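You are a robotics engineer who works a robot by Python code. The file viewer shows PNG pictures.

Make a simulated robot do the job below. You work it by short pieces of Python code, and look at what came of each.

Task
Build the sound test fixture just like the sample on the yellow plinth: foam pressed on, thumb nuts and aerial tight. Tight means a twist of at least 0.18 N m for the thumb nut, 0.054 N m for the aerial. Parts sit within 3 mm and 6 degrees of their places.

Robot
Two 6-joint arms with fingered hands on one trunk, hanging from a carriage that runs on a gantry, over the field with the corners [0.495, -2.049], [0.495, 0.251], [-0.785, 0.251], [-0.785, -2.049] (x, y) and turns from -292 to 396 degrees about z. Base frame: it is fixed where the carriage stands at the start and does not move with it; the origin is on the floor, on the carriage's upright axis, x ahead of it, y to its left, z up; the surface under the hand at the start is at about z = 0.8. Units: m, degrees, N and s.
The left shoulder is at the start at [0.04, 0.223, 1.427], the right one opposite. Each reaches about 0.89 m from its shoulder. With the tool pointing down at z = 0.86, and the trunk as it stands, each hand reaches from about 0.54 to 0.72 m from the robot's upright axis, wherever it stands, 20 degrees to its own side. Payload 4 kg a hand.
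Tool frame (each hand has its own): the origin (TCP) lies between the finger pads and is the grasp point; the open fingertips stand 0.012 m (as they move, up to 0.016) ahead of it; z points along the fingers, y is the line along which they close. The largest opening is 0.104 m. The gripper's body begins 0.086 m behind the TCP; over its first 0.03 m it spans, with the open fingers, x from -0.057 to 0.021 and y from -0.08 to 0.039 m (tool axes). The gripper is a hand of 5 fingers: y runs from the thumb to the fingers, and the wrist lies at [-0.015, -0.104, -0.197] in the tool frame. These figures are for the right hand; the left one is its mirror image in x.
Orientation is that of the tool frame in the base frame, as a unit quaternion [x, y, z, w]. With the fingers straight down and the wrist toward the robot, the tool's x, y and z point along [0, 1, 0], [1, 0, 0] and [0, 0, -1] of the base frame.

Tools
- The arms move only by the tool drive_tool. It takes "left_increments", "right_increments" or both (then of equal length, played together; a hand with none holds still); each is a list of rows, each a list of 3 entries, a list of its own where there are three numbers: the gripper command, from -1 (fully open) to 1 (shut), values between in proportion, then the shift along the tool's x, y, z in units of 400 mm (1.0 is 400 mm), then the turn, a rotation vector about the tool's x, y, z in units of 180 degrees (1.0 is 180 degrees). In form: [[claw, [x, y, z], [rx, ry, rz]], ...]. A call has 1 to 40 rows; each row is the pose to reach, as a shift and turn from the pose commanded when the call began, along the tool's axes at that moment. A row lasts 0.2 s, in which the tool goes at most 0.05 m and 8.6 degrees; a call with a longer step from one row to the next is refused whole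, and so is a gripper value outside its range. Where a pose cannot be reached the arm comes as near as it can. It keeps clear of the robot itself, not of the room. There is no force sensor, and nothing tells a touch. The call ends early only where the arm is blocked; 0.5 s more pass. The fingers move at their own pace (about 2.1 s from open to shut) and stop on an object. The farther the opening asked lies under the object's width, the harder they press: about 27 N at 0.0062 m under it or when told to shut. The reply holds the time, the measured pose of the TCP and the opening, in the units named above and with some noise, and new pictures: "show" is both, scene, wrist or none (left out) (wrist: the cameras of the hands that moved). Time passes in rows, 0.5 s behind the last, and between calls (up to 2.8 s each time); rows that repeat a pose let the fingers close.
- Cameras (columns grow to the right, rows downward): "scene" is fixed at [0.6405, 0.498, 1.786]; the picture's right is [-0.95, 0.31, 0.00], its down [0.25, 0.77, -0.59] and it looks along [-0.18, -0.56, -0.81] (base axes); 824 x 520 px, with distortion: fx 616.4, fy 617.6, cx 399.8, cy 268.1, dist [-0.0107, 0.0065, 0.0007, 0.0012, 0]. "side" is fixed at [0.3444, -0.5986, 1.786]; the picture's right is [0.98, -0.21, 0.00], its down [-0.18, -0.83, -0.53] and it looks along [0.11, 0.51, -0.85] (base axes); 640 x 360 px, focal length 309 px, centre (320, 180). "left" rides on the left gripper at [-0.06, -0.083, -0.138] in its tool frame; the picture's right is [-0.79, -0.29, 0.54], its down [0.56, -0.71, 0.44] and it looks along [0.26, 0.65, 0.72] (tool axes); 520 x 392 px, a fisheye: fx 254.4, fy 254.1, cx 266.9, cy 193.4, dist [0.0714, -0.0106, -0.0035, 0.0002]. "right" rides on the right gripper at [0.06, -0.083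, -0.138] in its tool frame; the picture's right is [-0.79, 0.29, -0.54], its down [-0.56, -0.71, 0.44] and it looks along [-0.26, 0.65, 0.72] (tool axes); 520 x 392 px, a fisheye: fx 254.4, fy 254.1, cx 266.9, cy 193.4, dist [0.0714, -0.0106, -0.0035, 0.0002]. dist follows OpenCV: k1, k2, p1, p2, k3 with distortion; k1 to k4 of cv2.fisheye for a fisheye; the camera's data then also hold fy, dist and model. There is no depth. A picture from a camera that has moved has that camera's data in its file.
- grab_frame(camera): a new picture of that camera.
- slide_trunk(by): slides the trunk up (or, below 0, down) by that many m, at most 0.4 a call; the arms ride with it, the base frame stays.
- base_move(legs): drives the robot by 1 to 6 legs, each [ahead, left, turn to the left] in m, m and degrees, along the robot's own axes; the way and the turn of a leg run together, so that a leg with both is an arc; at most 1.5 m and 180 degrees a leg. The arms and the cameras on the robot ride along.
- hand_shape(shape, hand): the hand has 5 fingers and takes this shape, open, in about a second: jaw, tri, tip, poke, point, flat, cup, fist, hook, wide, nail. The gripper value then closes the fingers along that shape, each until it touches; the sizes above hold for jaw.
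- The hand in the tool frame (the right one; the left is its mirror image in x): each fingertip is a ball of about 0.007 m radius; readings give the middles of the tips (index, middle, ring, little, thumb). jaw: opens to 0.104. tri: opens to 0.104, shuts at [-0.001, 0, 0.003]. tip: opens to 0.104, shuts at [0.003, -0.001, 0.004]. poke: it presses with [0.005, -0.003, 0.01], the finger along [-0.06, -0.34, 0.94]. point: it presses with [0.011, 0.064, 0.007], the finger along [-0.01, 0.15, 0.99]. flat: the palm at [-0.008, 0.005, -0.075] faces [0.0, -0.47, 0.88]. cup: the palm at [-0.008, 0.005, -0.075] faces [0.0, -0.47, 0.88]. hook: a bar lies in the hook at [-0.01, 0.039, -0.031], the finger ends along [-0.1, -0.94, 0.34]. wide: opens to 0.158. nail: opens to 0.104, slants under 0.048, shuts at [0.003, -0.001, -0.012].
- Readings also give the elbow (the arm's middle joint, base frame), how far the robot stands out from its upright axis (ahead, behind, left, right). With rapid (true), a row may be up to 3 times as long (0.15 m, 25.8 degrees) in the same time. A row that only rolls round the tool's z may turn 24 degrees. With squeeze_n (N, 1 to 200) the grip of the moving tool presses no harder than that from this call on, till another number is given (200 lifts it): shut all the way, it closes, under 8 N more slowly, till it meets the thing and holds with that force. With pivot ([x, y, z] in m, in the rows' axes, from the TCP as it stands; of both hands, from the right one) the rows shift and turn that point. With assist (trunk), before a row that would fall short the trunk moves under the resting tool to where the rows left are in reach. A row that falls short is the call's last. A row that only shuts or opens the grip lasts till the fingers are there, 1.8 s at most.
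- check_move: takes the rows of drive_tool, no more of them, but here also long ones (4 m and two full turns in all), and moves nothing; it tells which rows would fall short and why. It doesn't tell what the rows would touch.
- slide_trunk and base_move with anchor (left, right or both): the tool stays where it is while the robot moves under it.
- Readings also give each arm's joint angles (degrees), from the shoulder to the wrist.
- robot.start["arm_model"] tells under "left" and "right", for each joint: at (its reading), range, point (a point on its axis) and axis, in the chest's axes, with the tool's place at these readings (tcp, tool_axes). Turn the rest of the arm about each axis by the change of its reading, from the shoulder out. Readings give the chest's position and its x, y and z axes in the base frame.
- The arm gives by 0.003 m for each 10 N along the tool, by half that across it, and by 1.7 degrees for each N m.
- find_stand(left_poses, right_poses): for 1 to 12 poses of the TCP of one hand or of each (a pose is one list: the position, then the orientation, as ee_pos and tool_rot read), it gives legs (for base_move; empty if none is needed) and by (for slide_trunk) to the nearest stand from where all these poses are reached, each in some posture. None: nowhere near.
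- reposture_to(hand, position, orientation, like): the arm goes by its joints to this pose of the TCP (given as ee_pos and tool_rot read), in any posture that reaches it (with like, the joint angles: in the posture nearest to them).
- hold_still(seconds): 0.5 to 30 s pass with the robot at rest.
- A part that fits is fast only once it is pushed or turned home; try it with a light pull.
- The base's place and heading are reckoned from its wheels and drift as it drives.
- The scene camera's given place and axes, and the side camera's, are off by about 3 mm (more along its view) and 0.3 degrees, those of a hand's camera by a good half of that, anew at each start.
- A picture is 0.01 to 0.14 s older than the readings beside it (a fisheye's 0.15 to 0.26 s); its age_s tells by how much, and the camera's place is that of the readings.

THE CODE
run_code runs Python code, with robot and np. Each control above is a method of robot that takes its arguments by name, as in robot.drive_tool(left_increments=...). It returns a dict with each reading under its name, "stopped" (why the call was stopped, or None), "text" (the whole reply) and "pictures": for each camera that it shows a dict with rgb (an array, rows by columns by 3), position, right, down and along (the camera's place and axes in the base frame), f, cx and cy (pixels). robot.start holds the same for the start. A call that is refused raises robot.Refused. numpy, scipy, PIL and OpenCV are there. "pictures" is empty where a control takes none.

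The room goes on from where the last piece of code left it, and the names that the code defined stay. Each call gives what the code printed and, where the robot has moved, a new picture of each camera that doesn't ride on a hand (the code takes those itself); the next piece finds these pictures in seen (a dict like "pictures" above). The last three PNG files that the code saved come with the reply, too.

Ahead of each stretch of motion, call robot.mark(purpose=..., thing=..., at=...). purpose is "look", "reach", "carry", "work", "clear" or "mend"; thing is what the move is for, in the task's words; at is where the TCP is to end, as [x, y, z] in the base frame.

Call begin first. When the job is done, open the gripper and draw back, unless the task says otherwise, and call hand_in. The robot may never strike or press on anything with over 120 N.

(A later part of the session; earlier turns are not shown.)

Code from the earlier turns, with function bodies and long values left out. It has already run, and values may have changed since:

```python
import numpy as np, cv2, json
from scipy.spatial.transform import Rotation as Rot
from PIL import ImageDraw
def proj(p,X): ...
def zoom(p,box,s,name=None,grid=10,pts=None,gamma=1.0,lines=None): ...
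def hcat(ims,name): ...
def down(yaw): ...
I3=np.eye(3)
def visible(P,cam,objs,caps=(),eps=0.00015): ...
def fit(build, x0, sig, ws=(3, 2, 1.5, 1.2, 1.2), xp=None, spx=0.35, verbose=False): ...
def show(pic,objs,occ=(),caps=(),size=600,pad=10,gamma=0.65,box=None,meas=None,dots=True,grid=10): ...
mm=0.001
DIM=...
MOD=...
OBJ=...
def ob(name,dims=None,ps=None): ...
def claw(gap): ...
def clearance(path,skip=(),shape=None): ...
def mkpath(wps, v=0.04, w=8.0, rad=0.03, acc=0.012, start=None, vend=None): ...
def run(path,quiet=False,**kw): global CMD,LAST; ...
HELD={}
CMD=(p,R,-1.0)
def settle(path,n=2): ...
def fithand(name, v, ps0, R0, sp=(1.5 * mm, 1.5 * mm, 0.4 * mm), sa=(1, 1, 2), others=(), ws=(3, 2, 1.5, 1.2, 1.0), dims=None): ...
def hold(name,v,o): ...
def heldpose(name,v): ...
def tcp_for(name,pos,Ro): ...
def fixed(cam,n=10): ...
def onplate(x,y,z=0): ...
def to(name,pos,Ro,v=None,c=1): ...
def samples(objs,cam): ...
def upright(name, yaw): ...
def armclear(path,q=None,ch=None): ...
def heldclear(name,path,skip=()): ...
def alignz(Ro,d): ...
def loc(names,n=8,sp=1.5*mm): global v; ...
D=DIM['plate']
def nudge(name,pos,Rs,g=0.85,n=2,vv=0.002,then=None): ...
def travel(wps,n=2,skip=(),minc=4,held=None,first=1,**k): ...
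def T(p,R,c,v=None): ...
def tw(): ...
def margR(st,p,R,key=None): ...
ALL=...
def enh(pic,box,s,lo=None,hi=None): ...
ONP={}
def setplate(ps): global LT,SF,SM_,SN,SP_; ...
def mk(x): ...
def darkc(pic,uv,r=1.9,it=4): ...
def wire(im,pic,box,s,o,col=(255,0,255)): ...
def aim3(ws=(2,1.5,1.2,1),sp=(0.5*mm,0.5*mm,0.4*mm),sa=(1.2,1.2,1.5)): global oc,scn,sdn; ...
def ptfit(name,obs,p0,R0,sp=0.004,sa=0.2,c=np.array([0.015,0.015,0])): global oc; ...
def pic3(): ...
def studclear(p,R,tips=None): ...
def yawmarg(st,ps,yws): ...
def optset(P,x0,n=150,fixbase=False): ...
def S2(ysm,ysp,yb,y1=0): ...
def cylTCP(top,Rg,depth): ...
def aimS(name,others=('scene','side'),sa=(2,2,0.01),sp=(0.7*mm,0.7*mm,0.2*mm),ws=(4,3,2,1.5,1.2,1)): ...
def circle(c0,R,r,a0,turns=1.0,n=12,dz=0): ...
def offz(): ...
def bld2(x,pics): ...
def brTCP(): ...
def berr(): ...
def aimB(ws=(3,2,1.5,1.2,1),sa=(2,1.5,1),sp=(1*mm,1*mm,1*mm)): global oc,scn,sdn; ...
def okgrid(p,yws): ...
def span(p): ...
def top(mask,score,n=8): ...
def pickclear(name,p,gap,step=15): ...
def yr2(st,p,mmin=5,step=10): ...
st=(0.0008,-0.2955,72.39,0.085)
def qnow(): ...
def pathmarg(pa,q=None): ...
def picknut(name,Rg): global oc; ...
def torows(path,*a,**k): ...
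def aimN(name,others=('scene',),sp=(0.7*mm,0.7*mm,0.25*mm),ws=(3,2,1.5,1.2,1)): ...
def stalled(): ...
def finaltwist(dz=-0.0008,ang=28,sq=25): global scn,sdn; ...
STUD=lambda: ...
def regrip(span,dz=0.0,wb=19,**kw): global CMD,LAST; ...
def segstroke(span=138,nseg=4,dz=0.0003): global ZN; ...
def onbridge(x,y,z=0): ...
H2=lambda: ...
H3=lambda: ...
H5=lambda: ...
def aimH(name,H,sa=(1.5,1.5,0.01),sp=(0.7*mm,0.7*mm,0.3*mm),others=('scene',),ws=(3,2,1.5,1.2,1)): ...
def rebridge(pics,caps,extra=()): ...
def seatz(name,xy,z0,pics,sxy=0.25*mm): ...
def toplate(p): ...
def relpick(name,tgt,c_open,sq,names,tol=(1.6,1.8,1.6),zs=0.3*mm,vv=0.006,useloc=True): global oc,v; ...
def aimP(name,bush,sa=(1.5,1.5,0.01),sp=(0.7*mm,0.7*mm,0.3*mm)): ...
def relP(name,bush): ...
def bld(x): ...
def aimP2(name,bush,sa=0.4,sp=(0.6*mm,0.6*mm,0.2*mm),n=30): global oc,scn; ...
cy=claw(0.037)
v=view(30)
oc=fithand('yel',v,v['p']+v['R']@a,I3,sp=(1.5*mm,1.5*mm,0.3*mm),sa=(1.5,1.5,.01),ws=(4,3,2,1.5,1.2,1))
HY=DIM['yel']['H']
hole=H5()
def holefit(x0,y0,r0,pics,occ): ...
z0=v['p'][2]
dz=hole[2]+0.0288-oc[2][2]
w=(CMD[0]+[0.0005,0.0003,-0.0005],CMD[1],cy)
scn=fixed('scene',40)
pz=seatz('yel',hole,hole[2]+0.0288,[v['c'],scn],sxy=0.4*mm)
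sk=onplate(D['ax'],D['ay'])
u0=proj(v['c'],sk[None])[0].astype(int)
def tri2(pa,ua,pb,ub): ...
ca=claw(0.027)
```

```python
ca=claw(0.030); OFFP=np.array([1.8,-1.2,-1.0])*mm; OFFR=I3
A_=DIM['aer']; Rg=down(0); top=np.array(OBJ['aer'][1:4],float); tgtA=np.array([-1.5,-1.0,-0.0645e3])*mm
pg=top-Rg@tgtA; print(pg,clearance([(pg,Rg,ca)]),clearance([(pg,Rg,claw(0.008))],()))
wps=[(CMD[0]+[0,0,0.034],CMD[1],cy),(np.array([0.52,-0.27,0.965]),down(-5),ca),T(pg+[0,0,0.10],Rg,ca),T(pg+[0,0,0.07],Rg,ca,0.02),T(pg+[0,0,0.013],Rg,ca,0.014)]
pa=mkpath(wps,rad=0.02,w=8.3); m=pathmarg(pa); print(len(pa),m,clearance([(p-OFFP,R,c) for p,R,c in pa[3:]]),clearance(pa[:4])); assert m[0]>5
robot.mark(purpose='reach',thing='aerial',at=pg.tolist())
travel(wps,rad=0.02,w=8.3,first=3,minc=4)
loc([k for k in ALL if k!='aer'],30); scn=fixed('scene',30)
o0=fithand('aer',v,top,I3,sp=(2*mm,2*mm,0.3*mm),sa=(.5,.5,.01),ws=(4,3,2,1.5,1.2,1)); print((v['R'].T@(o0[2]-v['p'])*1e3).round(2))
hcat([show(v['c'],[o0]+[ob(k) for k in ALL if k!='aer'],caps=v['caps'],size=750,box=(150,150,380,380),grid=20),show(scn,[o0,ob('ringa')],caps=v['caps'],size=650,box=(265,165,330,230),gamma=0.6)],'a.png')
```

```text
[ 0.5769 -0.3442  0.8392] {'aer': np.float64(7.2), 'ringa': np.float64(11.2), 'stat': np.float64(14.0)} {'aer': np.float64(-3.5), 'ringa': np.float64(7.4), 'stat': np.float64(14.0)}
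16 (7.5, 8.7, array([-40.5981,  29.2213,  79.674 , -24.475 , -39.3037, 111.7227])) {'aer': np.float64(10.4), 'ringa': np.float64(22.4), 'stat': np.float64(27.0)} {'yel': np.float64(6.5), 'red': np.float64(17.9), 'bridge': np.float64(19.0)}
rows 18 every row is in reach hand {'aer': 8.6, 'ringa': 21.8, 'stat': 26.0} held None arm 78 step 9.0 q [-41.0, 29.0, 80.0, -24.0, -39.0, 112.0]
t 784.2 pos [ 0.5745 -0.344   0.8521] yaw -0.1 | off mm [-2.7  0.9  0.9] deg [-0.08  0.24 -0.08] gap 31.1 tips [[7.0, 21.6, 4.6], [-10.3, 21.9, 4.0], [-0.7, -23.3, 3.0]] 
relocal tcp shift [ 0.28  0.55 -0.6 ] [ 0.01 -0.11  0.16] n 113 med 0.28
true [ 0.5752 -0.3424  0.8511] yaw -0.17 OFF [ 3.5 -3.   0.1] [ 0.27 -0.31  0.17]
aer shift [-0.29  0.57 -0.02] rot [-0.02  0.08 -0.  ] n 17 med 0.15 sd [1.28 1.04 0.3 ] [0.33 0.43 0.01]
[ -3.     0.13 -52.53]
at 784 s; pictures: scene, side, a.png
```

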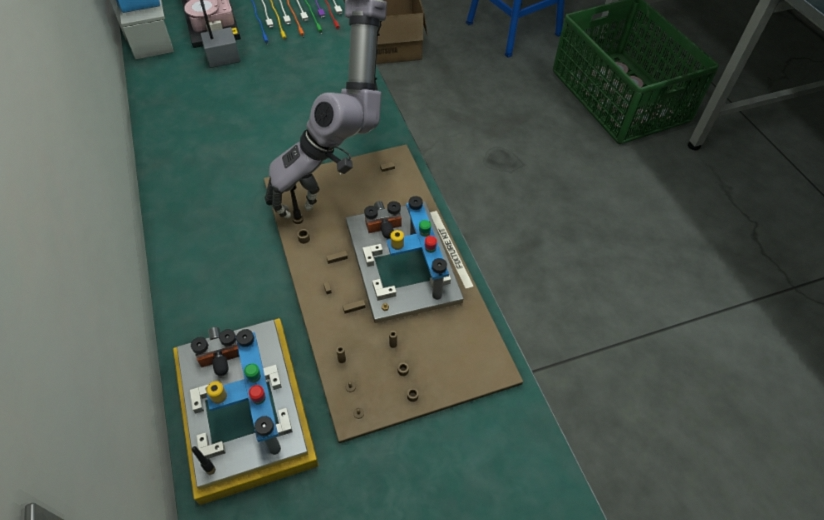

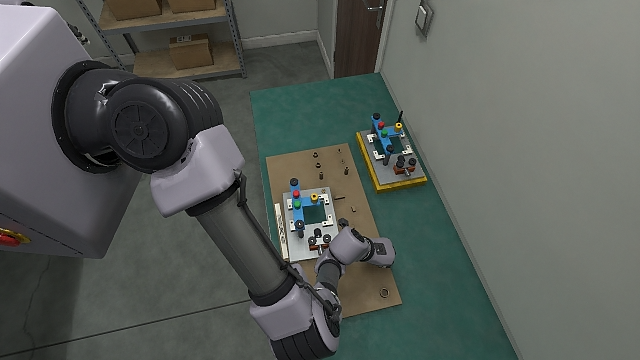

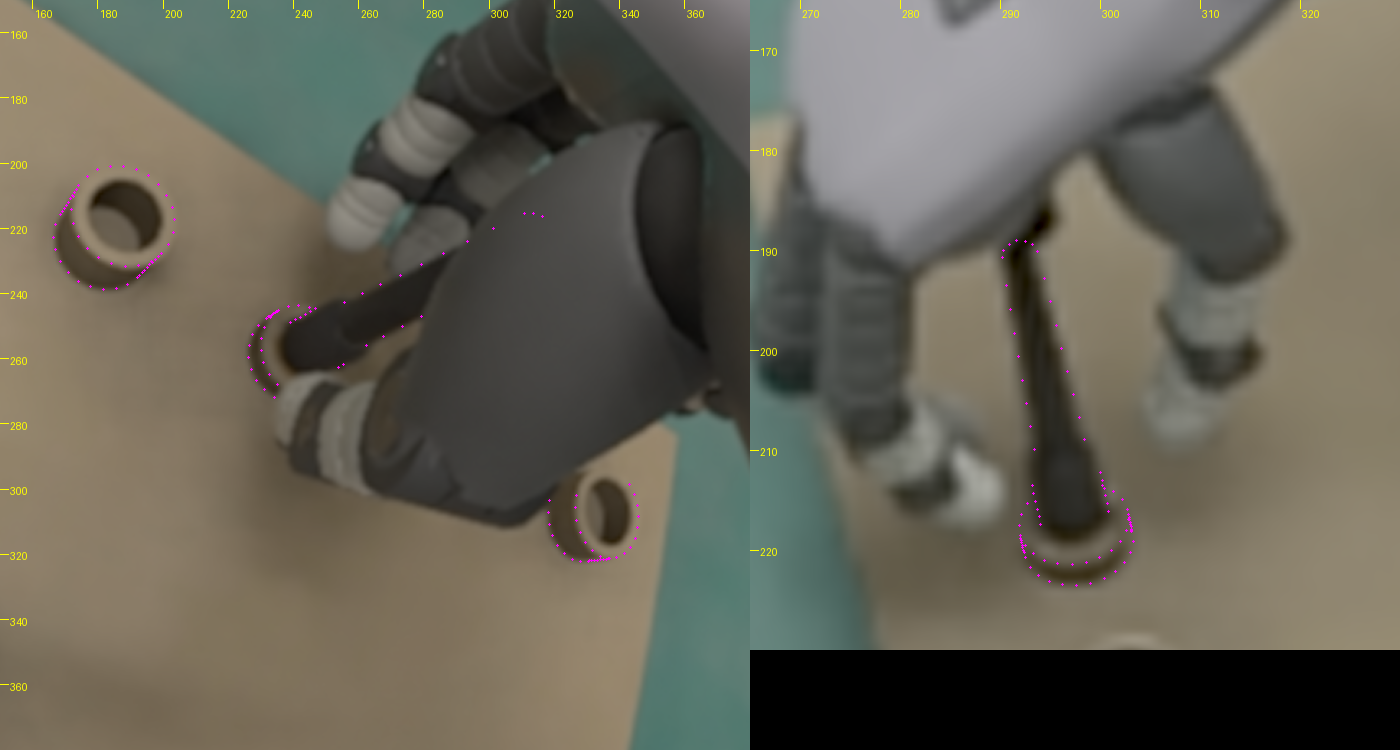

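```python
box=(222,222,292,282); s=12
im=enh(v,box,s,lo=15,hi=90); d=ImageDraw.Draw(im)
ax=o0[2][:2]; th=np.linspace(0,2*np.pi,48)
for z,col in ((0.8387,(255,0,255)),(0.8345,(0,255,255)),(0.814,(255,255,0))):
    P=np.c_[ax[0]+0.007*np.cos(th),ax[1]+0.007*np.sin(th),np.full(48,z)]
    for a,b in (proj(v['c'],P)-box[:2]+0.5)*s: d.ellipse([a-1,b-1,a+1,b+1],fill=col)
hcat([im,enh(v,box,s,lo=15,hi=90)],'a.png')
```

```text
at 784 s; pictures: a.png
```

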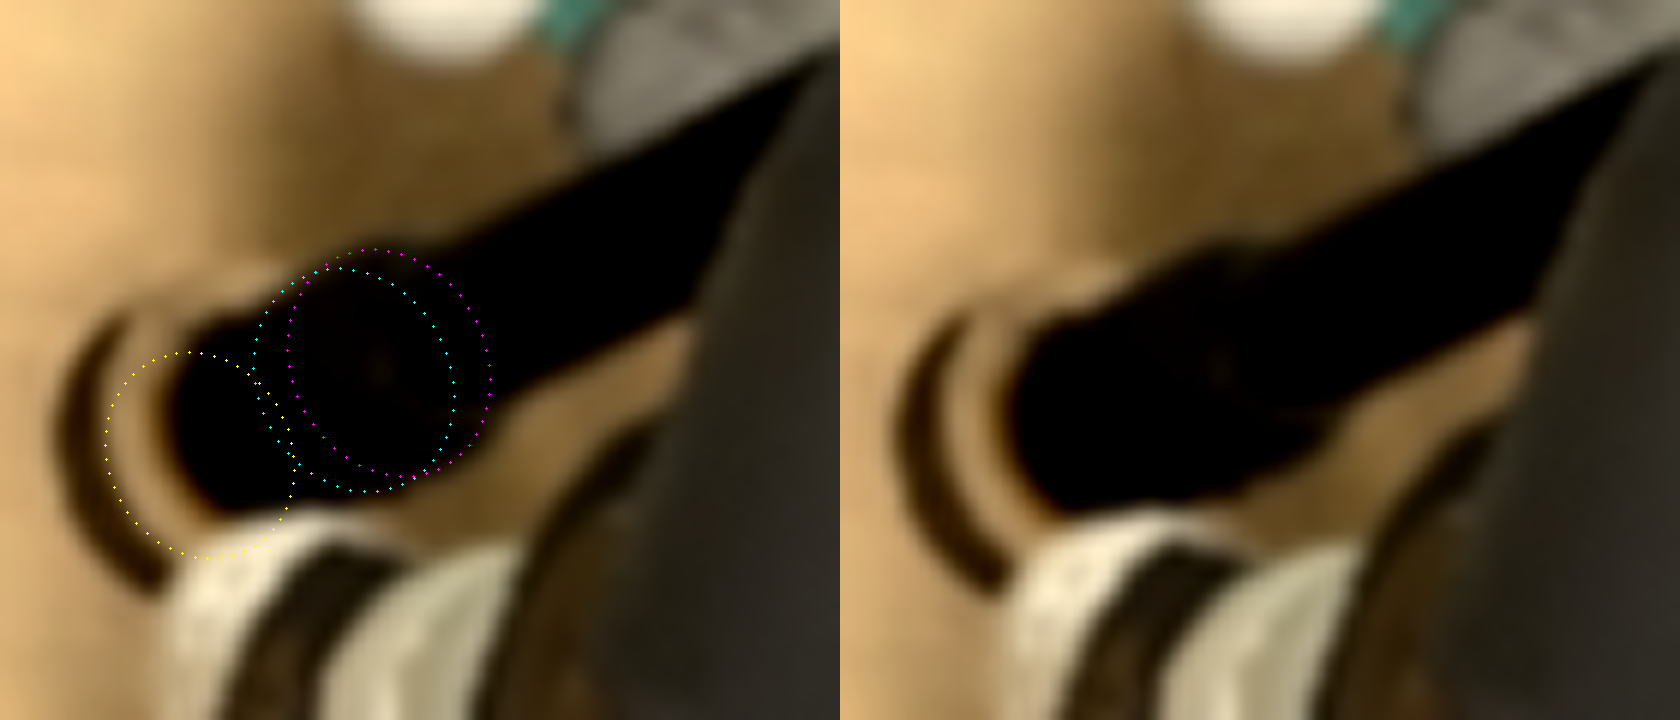

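```python
print(MOD['aer'](DIM['aer']))
_aer=MOD['aer']
def aer2(d):
    P=_aer(d); P[2]=dict(P[2]); P[2].update(z1=-d['h'],e='tsb'); P[0]=dict(P[0]); P[0].update(ns=14); P[2].update(ns=8); return P
MOD['aer']=aer2; DIM['aer'].update(h=0.0640,H=0.0897,r=0.0071)
tgtA=np.array([-1.4,-1.0,-64.3])*mm; a=v['R'].T@(o0[2]-v['p'])
run(settle(mkpath([(CMD[0]+v['R']@((a-tgtA)*[0.8,0.8,1]),CMD[1],ca)],v=0.006,acc=0.005),2),quiet=True)
loc([k for k in ALL if k!='aer'],30); scn=fixed('scene',30)
o=fithand('aer',v,o0[2],I3,sp=(1.5*mm,1.5*mm,0.3*mm),sa=(.1,.1,.01),ws=(4,3,2,1.5,1.2,1)); a=v['R'].T@(o[2]-v['p']); print('in tool',(a*1e3).round(2))
hcat([show(v['c'],[o,ob('ringa')],caps=v['caps'],size=750,box=(215,200,305,290),grid=20),show(scn,[o,ob('ringa')],caps=v['caps'],size=650,box=(270,175,325,230),gamma=0.6)],'a.png')
```

```text
[{'k': 'cyl', 'x': 0, 'y': 0, 'z0': np.float64(-0.06499301366074231), 'z1': -0.003, 'r': np.float64(0.005359522675783455), 'r1': np.float64(0.00351724912143437), 'e': 's', 'solid': True}, {'k': 'dome', 'x': 0, 'y': 0, 'z': -0.003, 'rd': np.float64(0.0005172491214343699), 'rho': 0.003, 'n': 7}, {'k': 'cyl', 'x': 0, 'y': 0, 'z0': -0.088, 'z1': np.float64(-0.06599301366074231), 'r': np.float64(0.007028354492656843), 'r1': np.float64(0.007028354492656843), 'e': 's', 'solid': True}]
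relocal tcp shift [-0.83 -0.2   0.46] [-0.03  0.08  0.  ] n 102 med 0.21
true [ 0.5771 -0.3448  0.8413] yaw -0.13 OFF [ 2.4 -2.  -1.9] [-0.08 -0.36  0.13]
aer shift [ 0.78 -1.08  0.07] rot [ 0.03 -0.03  0.  ] n 31 med 0.17 sd [0.34 0.25 0.29] [0.09 0.1  0.01]
in tool [ -1.35  -1.11 -62.39]
at 785 s; pictures: scene, side, a.png
```

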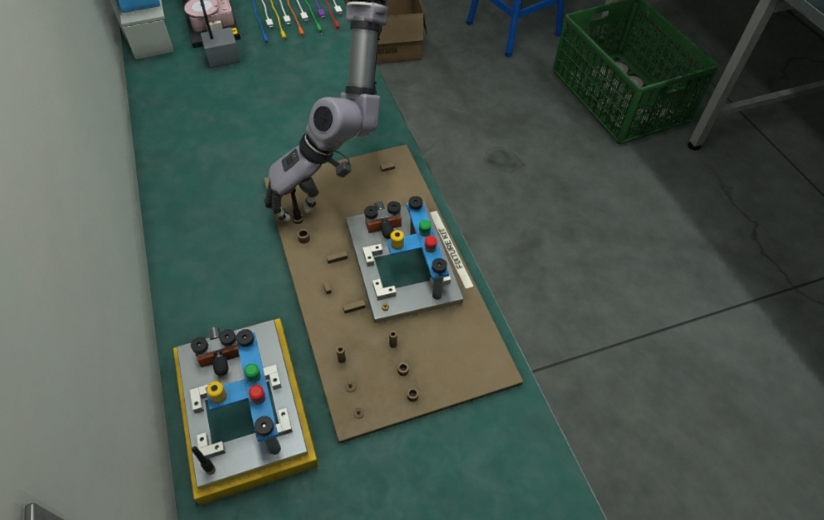

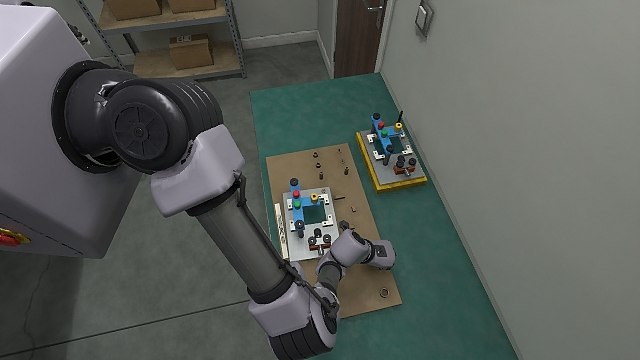

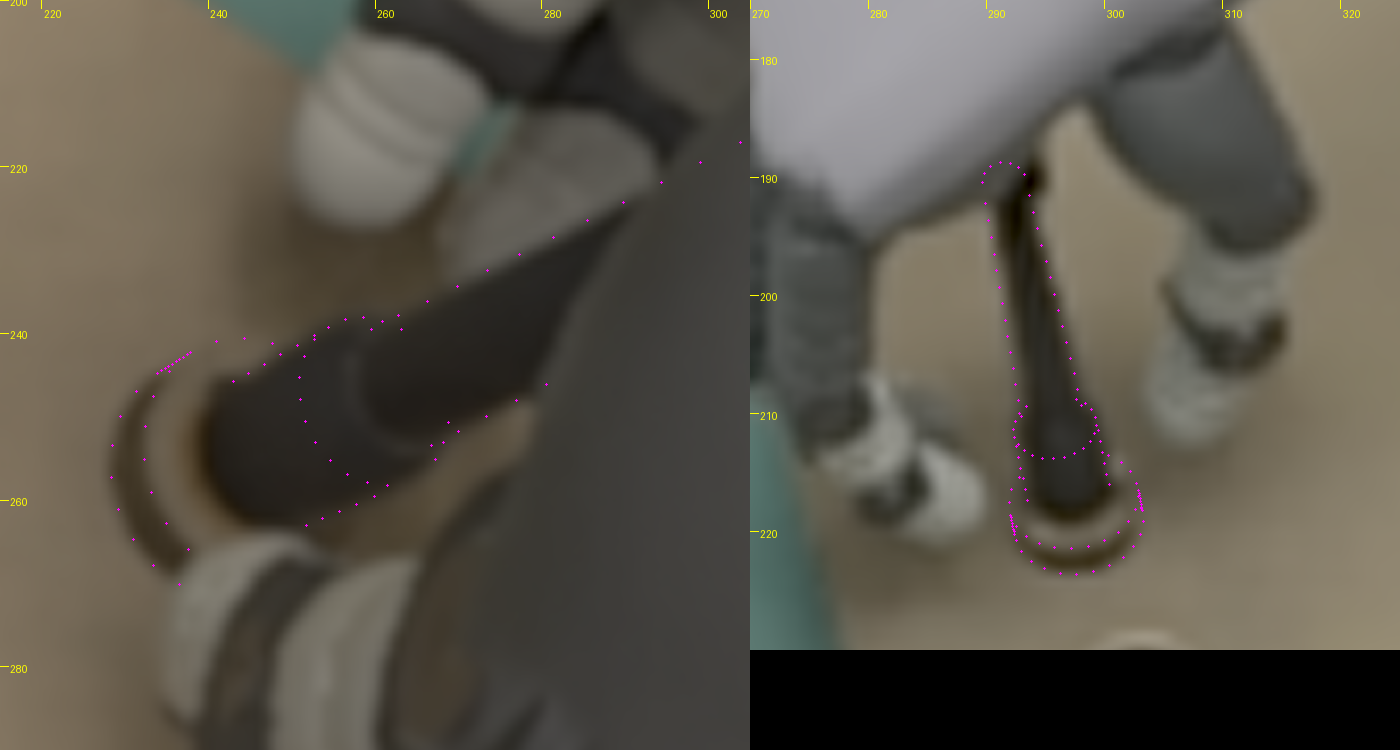

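```python
w=(CMD[0]+[0,0,-0.0015],CMD[1],ca); run([w,(w[0],w[1],1),(w[0],w[1],1),(w[0],w[1],1)],squeeze_n=10)
loc([k for k in ALL if k!='aer'],30); scn=fixed('scene',30)
oc=fithand('aer',v,o[2],I3,sp=(2.5*mm,2.5*mm,0.2*mm),sa=(1.5,1.5,.01),others=[scn],ws=(3,2,1.5,1.2,1)); hold('aer',v,oc); HA=DIM['aer']['H']
print('low end',((oc[2]-oc[1][:,2]*HA-np.r_[OBJ['ringa'][1:3],0.814])*1e3).round(2))
hcat([show(v['c'],[oc,ob('ringa')],caps=v['caps'],size=750,box=(215,200,305,290),grid=20),show(scn,[oc,ob('ringa')],caps=v['caps'],size=650,box=(270,175,325,230),gamma=0.6)],'a.png')
```

```text
t 787.4 pos [ 0.5769 -0.3474  0.8405] yaw -0.1 | off mm [-1.1 -1.1  2.6] deg [-0.08  0.24 -0.08] gap 9.6 tips [[5.4, 10.4, 4.7], [-9.9, 11.0, 3.9], [-0.3, -11.9, 2.4]] 
relocal tcp shift [ 0.75 -1.19  0.19] [-0.04  0.06 -0.07] n 101 med 0.20
true [ 0.5771 -0.345   0.8405] yaw -0.12 OFF [ 2.4 -1.8 -2.6] [-0.01 -0.34  0.12]
aer shift [ 3.44 -2.11 -0.05] rot [1.8  2.18 0.  ] n 46 med 0.16 sd [0.3  0.44 0.19] [0.49 0.45 0.01]
 in hand [ -3.38   2.35 -63.24] axis [-0.0312  0.0323 -0.999 ]
low end [0.63 0.24 0.09]
at 787 s; pictures: scene, side, a.png
```

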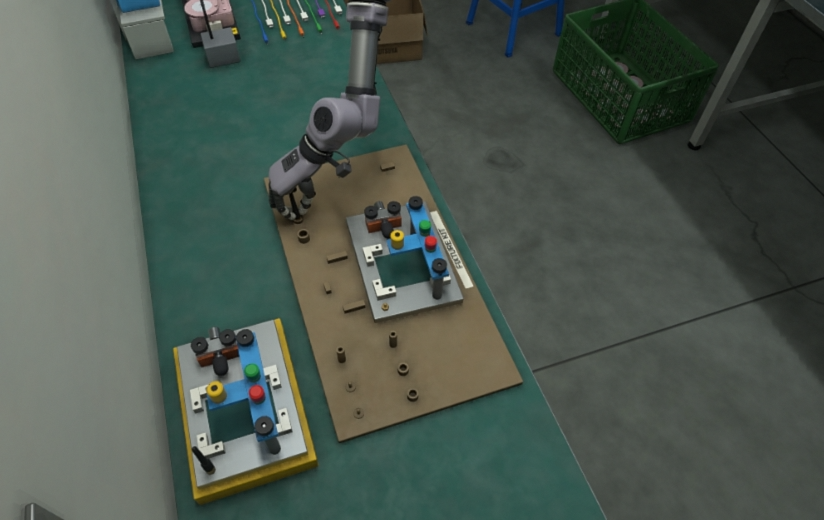

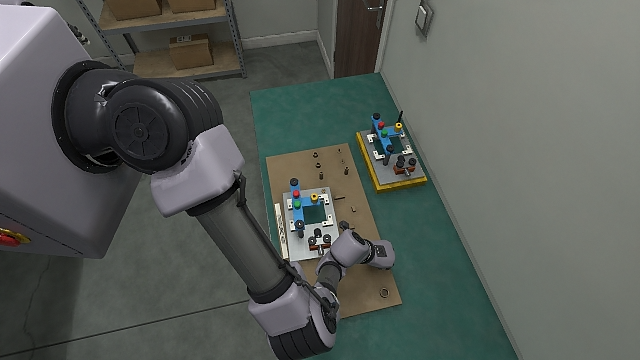

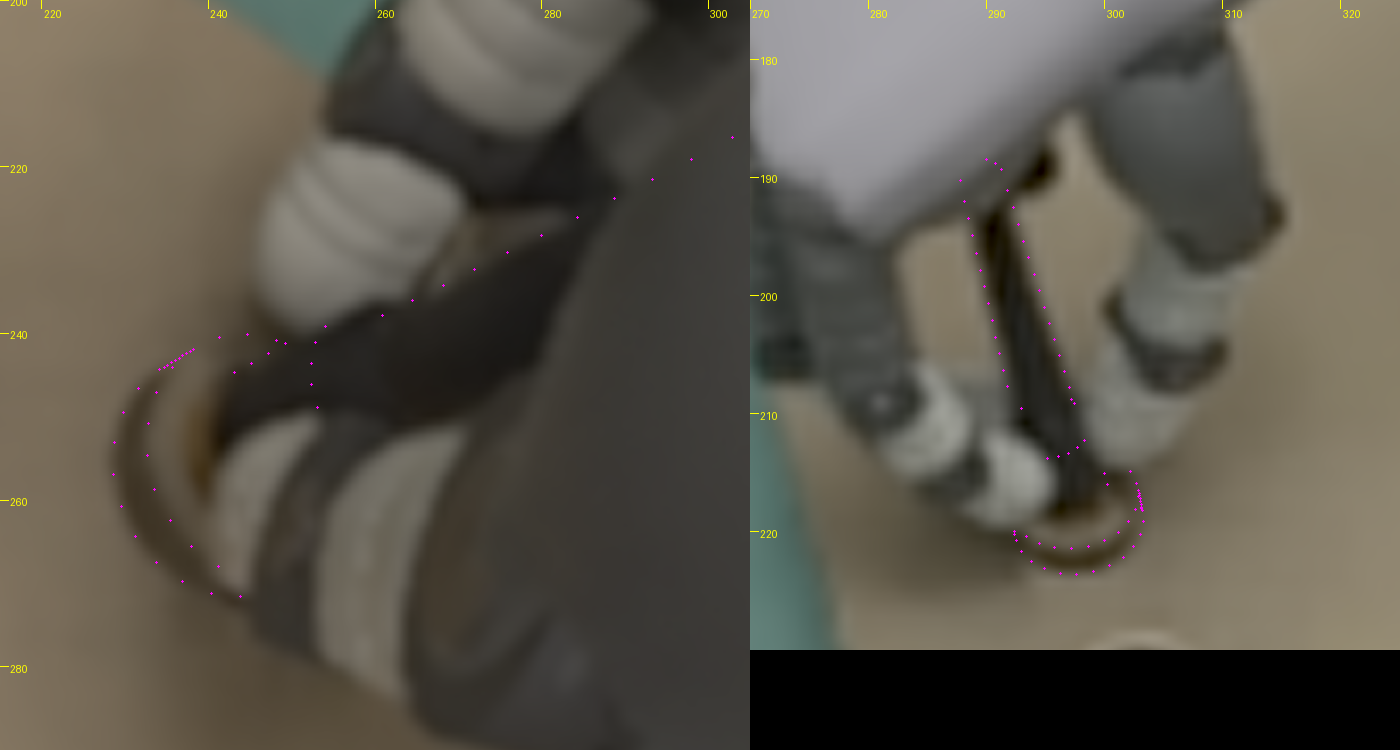

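```python
sk=onplate(D['ax'],D['ay']); SH=0.0139; hole=sk+[0,0,SH]; Y0=184; OFFP=np.array([1.5,-0.8,-1.8])*mm; OFFR=I3
HELD['aer']=(np.array([-2.3,1.0,-63.2])*mm,alignz(HELD['aer'][1],np.array([-0.015,0.015,-1.])/np.linalg.norm([0.015,0.015,1]))); Rs=upright('aer',Y0)
hv=to('aer',hole+[0,0,HA+0.006],Rs); best=None
for v1,y1,v2,y2 in (((0.56,-0.24,0.915),12,(0.525,-0.12,0.915),85),((0.56,-0.22,0.915),25,(0.52,-0.11,0.915),105),((0.57,-0.20,0.915),35,(0.53,-0.10,0.915),110)):
    wps=[(CMD[0]+[0,0,0.04],CMD[1],1),(np.array(v1),down(y1),1),(np.array(v2),down(y2),1),(hv[0]+[0.002,0,0.018],hv[1],1),hv+(0.008,)]
    pa=mkpath(wps,rad=0.03,w=8.3); hc=heldclear('aer',pa[3:-3]); m=pathmarg(pa); print(len(pa),m,clearance(pa[3:]),hc,armclear(pa)[0])
    if best is None or m[0]-0.5*m[1]>best[0]: best=(m[0]-0.5*m[1],wps,m,hc)
_,wps,m,hc=best; assert m[0]>4 and m[1]<22 and min(hc.values())>6
robot.mark(purpose='carry',thing='aerial',at=tcp_for('aer',sk+[0,0,0.008+HA],Rs)[0].tolist())
travel(wps,rad=0.03,w=8.3,held='aer',first=3,minc=5)
MOD['sock']=lambda d:[dict(k='cyl',x=0,y=0,z0=-0.0099,z1=0.0,r=0.0028,r1=0.0028,e='ts',solid=True),dict(k='cyl',x=0,y=0,z0=-0.0139,z1=-0.0099,r=0.0067,r1=0.0067,e='tsb',solid=True)]
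sock=lambda:(MOD['sock'](0),I3,hole)
def aimA(sa=1.0,sp=(1.0*mm,1.0*mm,0.25*mm),ws=(3,2,1.5,1.2,1),n=30):
    global oc,scn
    loc([k for k in ALL if k!='aer'],n); scn=fixed('scene',n+10); p_,R_=heldpose('aer',v); pr=MOD['aer'](DIM['aer']); gp=p_-R_[:,2]*0.067; occ=[ob(k) for k in OBJ if k!='aer']
    def mk(x):
        R=Rot.from_rotvec(np.radians([x[3],x[4],0])).as_matrix()@R_; return (pr,R,gp+x[:3]+R[:,2]*0.067)
    x,inf=fit(lambda x:[(q,[mk(x)],occ,v['caps']) for q in (v['c'],scn)],np.zeros(5),list(sp)+[sa,sa],ws); oc=mk(x); hold('aer',v,oc); low=oc[2]-oc[1][:,2]*HA
    print('shift',(x[:3]*1e3).round(2),x[3:].round(2),'n',inf['n'],'med %.2f'%inf['med'],'sd',(inf['sd'][:3]*1e3).round(2),inf['sd'][3:].round(2)); print('low end - stud top',((low-hole)*1e3).round(2),'axis',oc[1][:,2])
    us=proj(scn,hole[None])[0].astype(int)
    hcat([show(v['c'],[oc,sock()],caps=v['caps'],size=720,box=(215,210,295,285),gamma=0.55),show(scn,[oc,sock()],caps=v['caps'],size=720,box=(us[0]-22,us[1]-48,us[0]+22,us[1]+12),gamma=0.55)],'a.png')
    return low-hole
e=aimA(sa=2.0,sp=(1.5*mm,1.5*mm,0.3*mm),ws=(4,3,2,1.5,1.2,1))
```

```text
30 (17.0, 15.3, array([  13.1947,   23.4285,   58.8927,   54.9534,  -96.3392, -126.7763])) {'L2': np.float64(20.2), 'plate': np.float64(29.0), 'bridge': np.float64(30.4)} {'L2': 24.0, 'plate': 31.3, 'ringy': 40.0} 108
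29 (17.0, 15.8, array([  13.1947,   23.4285,   58.8927,   54.9534,  -96.3392, -126.7763])) {'L2': np.float64(20.2), 'plate': np.float64(29.0), 'bridge': np.float64(30.4)} {'L2': 24.0, 'plate': 31.2, 'ringy': 37.2} 108
28 (17.0, 16.2, array([  13.1947,   23.4285,   58.8927,   54.9534,  -96.3392, -126.7763])) {'L2': np.float64(20.2), 'plate': np.float64(29.0), 'bridge': np.float64(30.4)} {'L2': 24.2, 'plate': 31.4, 'ringy': 34.4} 108
rows 32 every row is in reach hand {'L2': 20.2, 'plate': 29.0, 'bridge': 30.4} held {'L2': 11.7, 'plate': 13.1, 'stat': 34.8} arm 108 step 15.0 q [13.0, 23.0, 59.0, 55.0, -96.0, -127.0]
t 794.0 pos [ 0.4761 -0.0788  0.8774] yaw -176.0 | off mm [-0.8 -1.   2.2] deg [-0.43  0.31 -0.02] gap 7.6 tips [[6.5, 10.2, 3.5], [-9.4, 10.0, 3.3], [-0.5, -11.2, 3.2]] 
relocal tcp shift [ 1.41 -1.81  0.29] [-0.03 -0.07 -0.08] n 1069 med 0.32
true [ 0.473  -0.077   0.8776] yaw -176.20 OFF [ 2.3 -0.4 -2.4] [ 0.38 -0.21  0.2 ]
 in hand [ -0.61   0.02 -63.19] axis [ 0.0132  0.0127 -0.9998]
shift [ 0.81  0.26 -0.03] [1.6  0.24] n 39 med 0.20 sd [0.36 0.21 0.26] [0.63 1.02]
low end - stud top [-0.19  0.35  6.55] axis [ 0.0077 -0.0214  0.9997]
at 794 s; pictures: scene, side, a.png
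```

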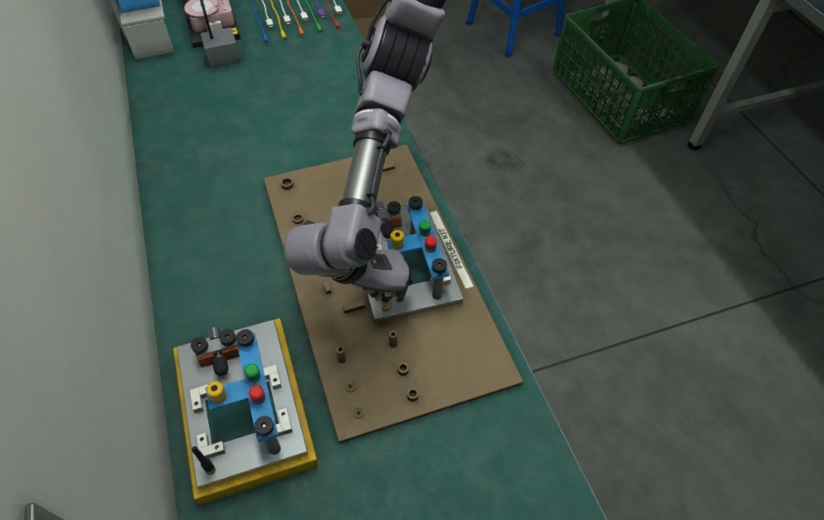

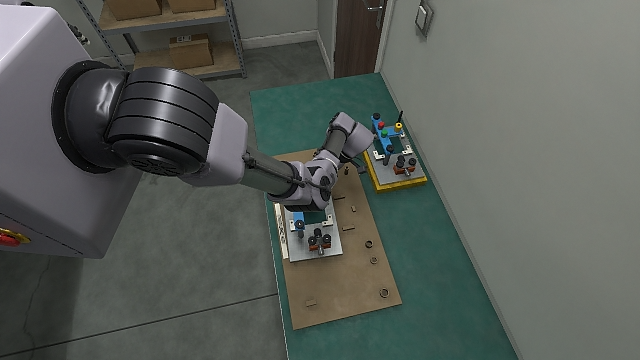

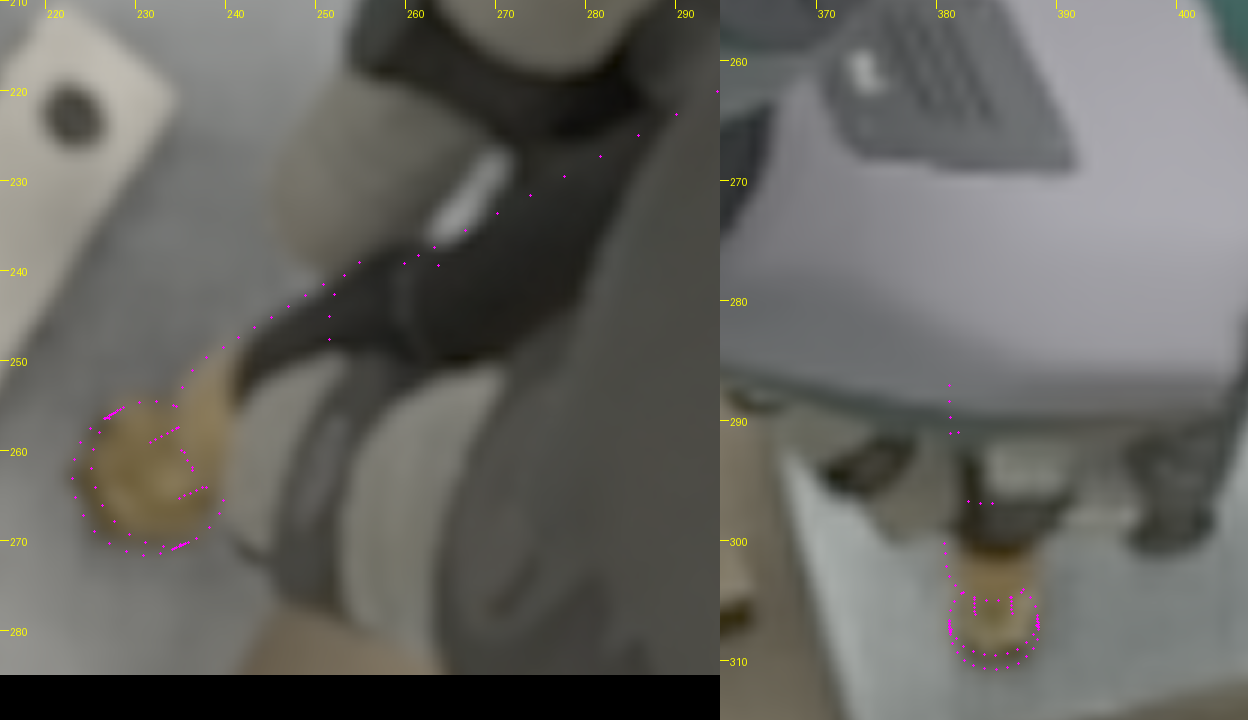

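```python
def aer3(d):
    P=_aer(d); P[0]=dict(P[0]); P[0].update(ns=14); P[2]=dict(P[2]); P[2].update(z0=-d['H']+d['hc'],z1=-d['h'],e='sb',ns=8)
    return P+[dict(k='cyl',x=0,y=0,z0=-d['H'],z1=-d['H']+d['hc'],r=d['rc'],r1=d['rc'],e='sb',solid=True,ns=6)]
MOD['aer']=aer3; DIM['aer'].update(hc=0.0075,rc=0.0067)
b1=(220,238,256,274); b2=(377,295,393,313)
def ov(q,box,s,objs,lo=None,hi=None):
    im=enh(q,box,s,lo,hi); d=ImageDraw.Draw(im); P,_=samples(objs,q['position']); vis=visible(P,q['position'],list(objs),v['caps'])
    for a,b in (proj(q,P[vis])-box[:2])*s: d.ellipse([a-1,b-1,a+1,b+1],fill=(255,0,255))
    return im
o_=(MOD['aer'](DIM['aer']),oc[1],oc[2])
hcat([ov(v['c'],b1,19,[o_,sock()]),ov(scn,b2,38,[o_,sock()])],'a.png'); hcat([enh(v['c'],b1,19),enh(scn,b2,38)],'b.png')
```

```text
at 794 s; pictures: a.png, b.png
```

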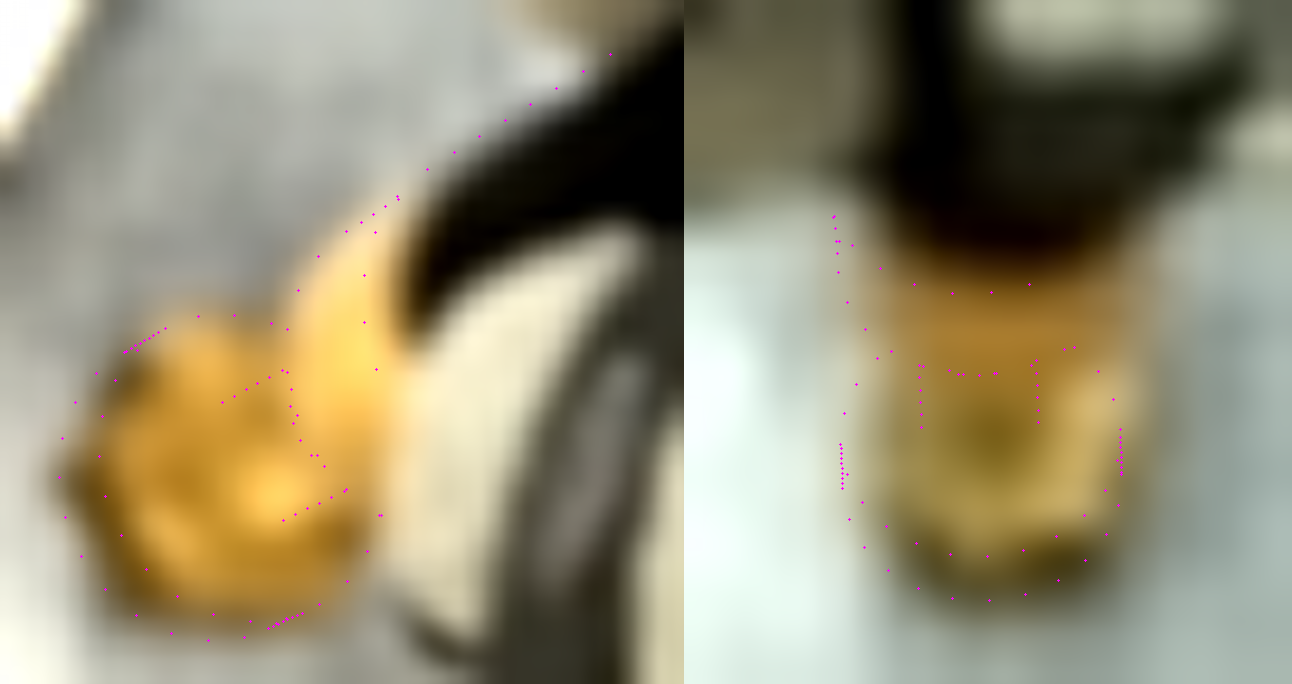

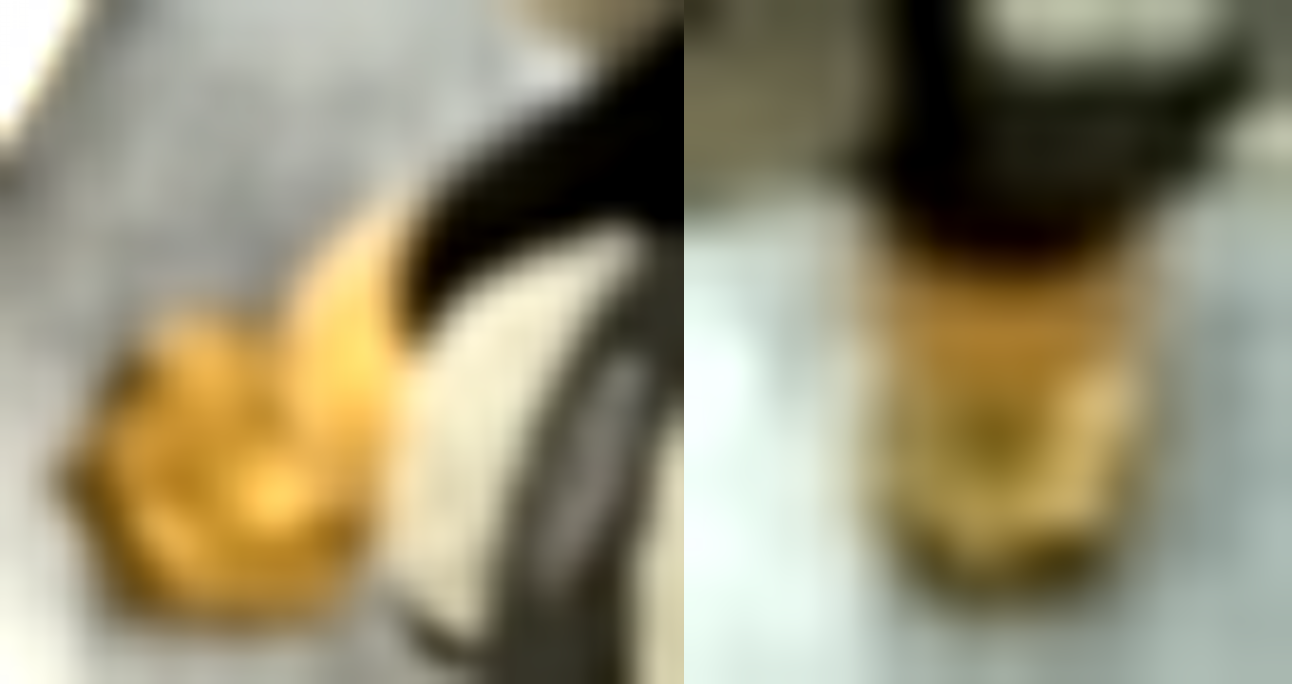

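```python
DIM['aer'].update(hc=0.009,rc=0.0066); e=aimA(sa=1.0,sp=(0.7*mm,0.7*mm,0.2*mm),ws=(2,1.5,1.2,1))
Rs=upright('aer',Y0); nudge('aer',hole+[0,0,HA+0.0025],Rs,g=1.0,n=2); e=aimA(sa=0.7,sp=(0.7*mm,0.7*mm,0.2*mm),ws=(2,1.5,1.2,1))
def ov(q,box,s,objs,lo=None,hi=None):
    im=enh(q,box,s,lo,hi); d=ImageDraw.Draw(im); P,_=samples(objs,q['position']); vis=visible(P,q['position'],list(objs),v['caps'])
    for a,b in (proj(q,P[vis])-box[:2])*s+0.0: d.ellipse([a-1,b-1,a+1,b+1],fill=(255,0,255))
    return im
hcat([show(v['c'],[oc,sock()],caps=v['caps'],size=680,box=b1,gamma=0.7),show(scn,[oc,sock()],caps=v['caps'],size=680,box=b2,gamma=0.7)],'b.png')
```

```text
relocal tcp shift [ 1.4  -1.81  0.28] [-0.03 -0.07 -0.08] n 1065 med 0.32
true [ 0.473  -0.077   0.8776] yaw -176.20 OFF [ 2.3 -0.4 -2.4] [ 0.38 -0.21  0.2 ]
 in hand [ -0.32  -0.25 -63.21] axis [ 0.0225  0.0034 -0.9997]
shift [-0.37  0.31  0.04] [0.5  0.57] n 43 med 0.22 sd [0.25 0.15 0.18] [0.49 0.72]
low end - stud top [-0.79  0.86  6.59] axis [ 0.0177 -0.03    0.9994]
t 794.9 pos [ 0.4776 -0.0783  0.8732] yaw -175.5 | off mm [ 0.4 -0.4  2. ] deg [0.1  0.24 0.26] gap 7.6 tips [[6.5, 10.2, 3.5], [-9.4, 10.0, 3.3], [-0.5, -11.2, 3.2]] 
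relocal tcp shift [ 2.71 -1.08 -0.64] [ 0.11 -0.09  0.02] n 1017 med 0.32
true [ 0.4743 -0.0777  0.8733] yaw -175.74 OFF [ 1.3  0.2 -2.1] [-0.16 -0.25 -0.06]
 in hand [ -0.09  -0.2  -63.15] axis [ 0.0267  0.0033 -0.9996]
shift [-0.06  0.04 -0.05] [0.24 0.02] n 39 med 0.09 sd [0.22 0.13 0.18] [0.42 0.57]
low end - stud top [ 0.9  -0.24  2.19] axis [ 0.0012 -0.0135  0.9999]
at 795 s; pictures: scene, side, a.png, b.png
```

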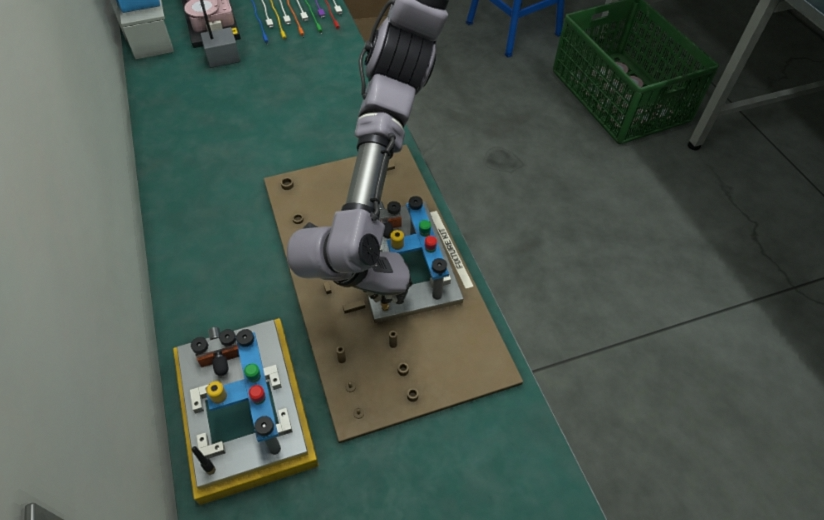

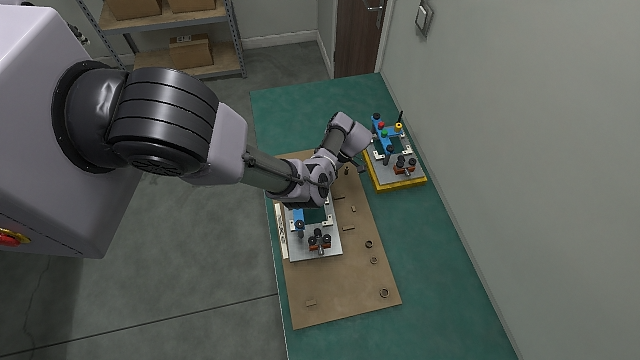

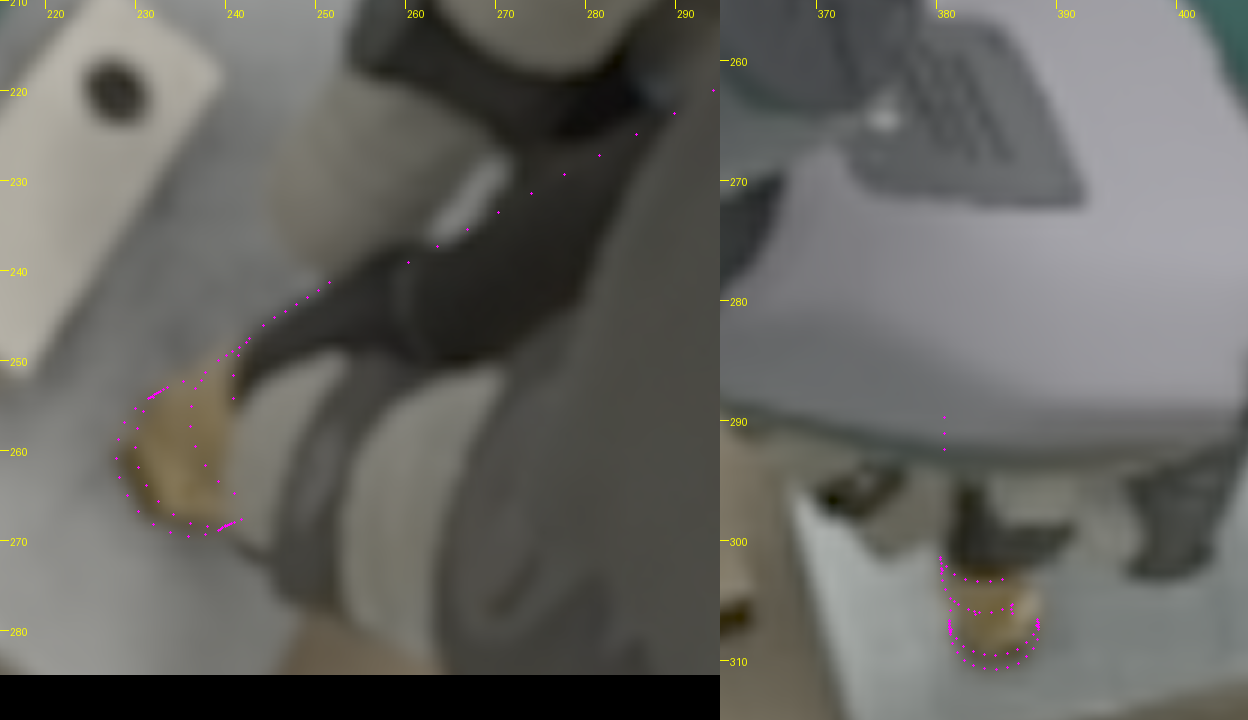

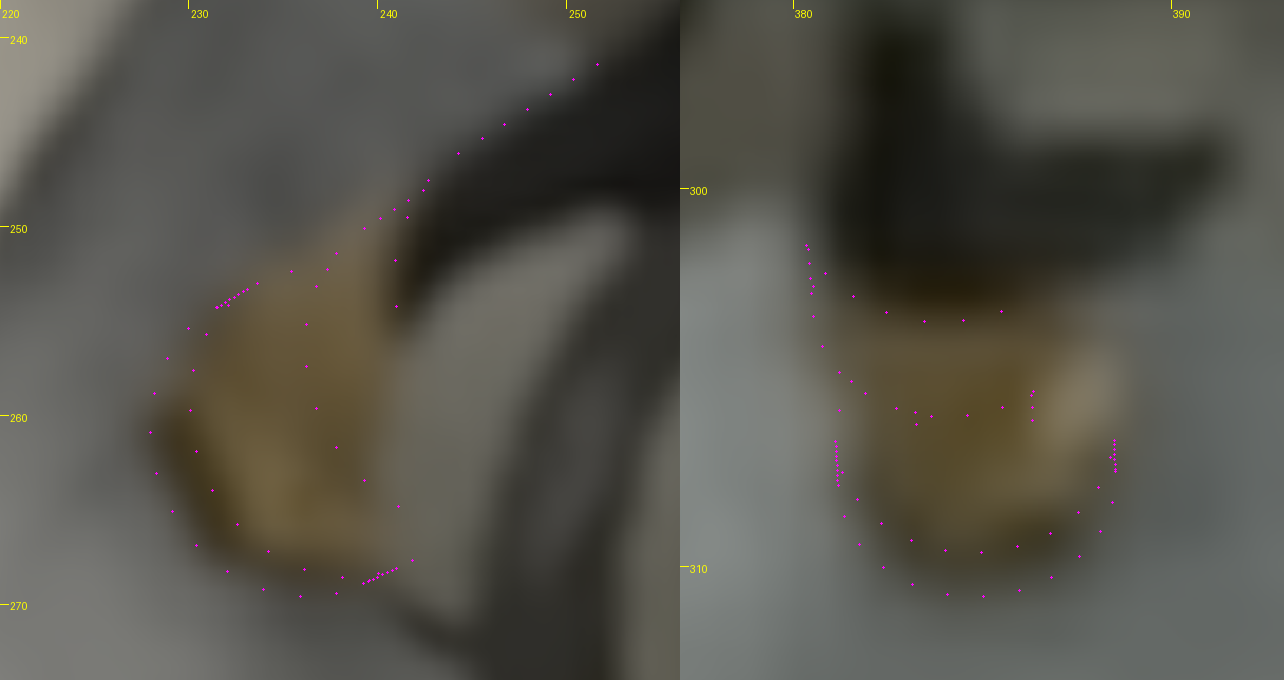

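```python
z0=v['p'][2]; p1=CMD[0]+[-0.0008,0.0002,-0.0004]
run(settle(mkpath([(p1,CMD[1],1),(p1+[0,0,-0.0046],CMD[1],1)],v=0.0015,rad=0.0002),2)); e=aimA(sa=1.0,sp=(0.7*mm,0.7*mm,0.3*mm),ws=(2,1.5,1.2,1)); print('went',(z0-v['p'][2])*1e3,offz())
hcat([show(v['c'],[oc,sock()],caps=v['caps'],size=680,box=b1,gamma=0.7),show(scn,[oc,sock()],caps=v['caps'],size=680,box=b2,gamma=0.7)],'b.png')
```

```text
t 796.6 pos [ 0.4758 -0.0776  0.8696] yaw -175.5 | off mm [-0.6  0.1  3.4] deg [0.27 0.25 0.26] gap 5.5 tips [[6.8, 7.4, 3.2], [-9.9, 9.1, 2.8], [0.4, -7.5, 2.3]] 
relocal tcp shift [ 1.03 -1.77  0.11] [-0.07  0.01 -0.07] n 1019 med 0.34
true [ 0.4741 -0.0762  0.8697] yaw -175.76 OFF [ 0.8 -1.1 -3.4] [-0.2  -0.16 -0.04]
 in hand [  0.61   0.86 -63.43] axis [ 0.0271  0.0282 -0.9992]
shift [ 0.66 -0.62  0.31] [ 0.13 -1.42] n 45 med 0.46 sd [0.25 0.14 0.25] [0.48 0.76]
low end - stud top [ 1.93  0.73 -1.14] axis [-0.0253 -0.0165  0.9995]
went 3.6514821889661597 3.357240825590302
at 797 s; pictures: scene, side, a.png, b.png
```

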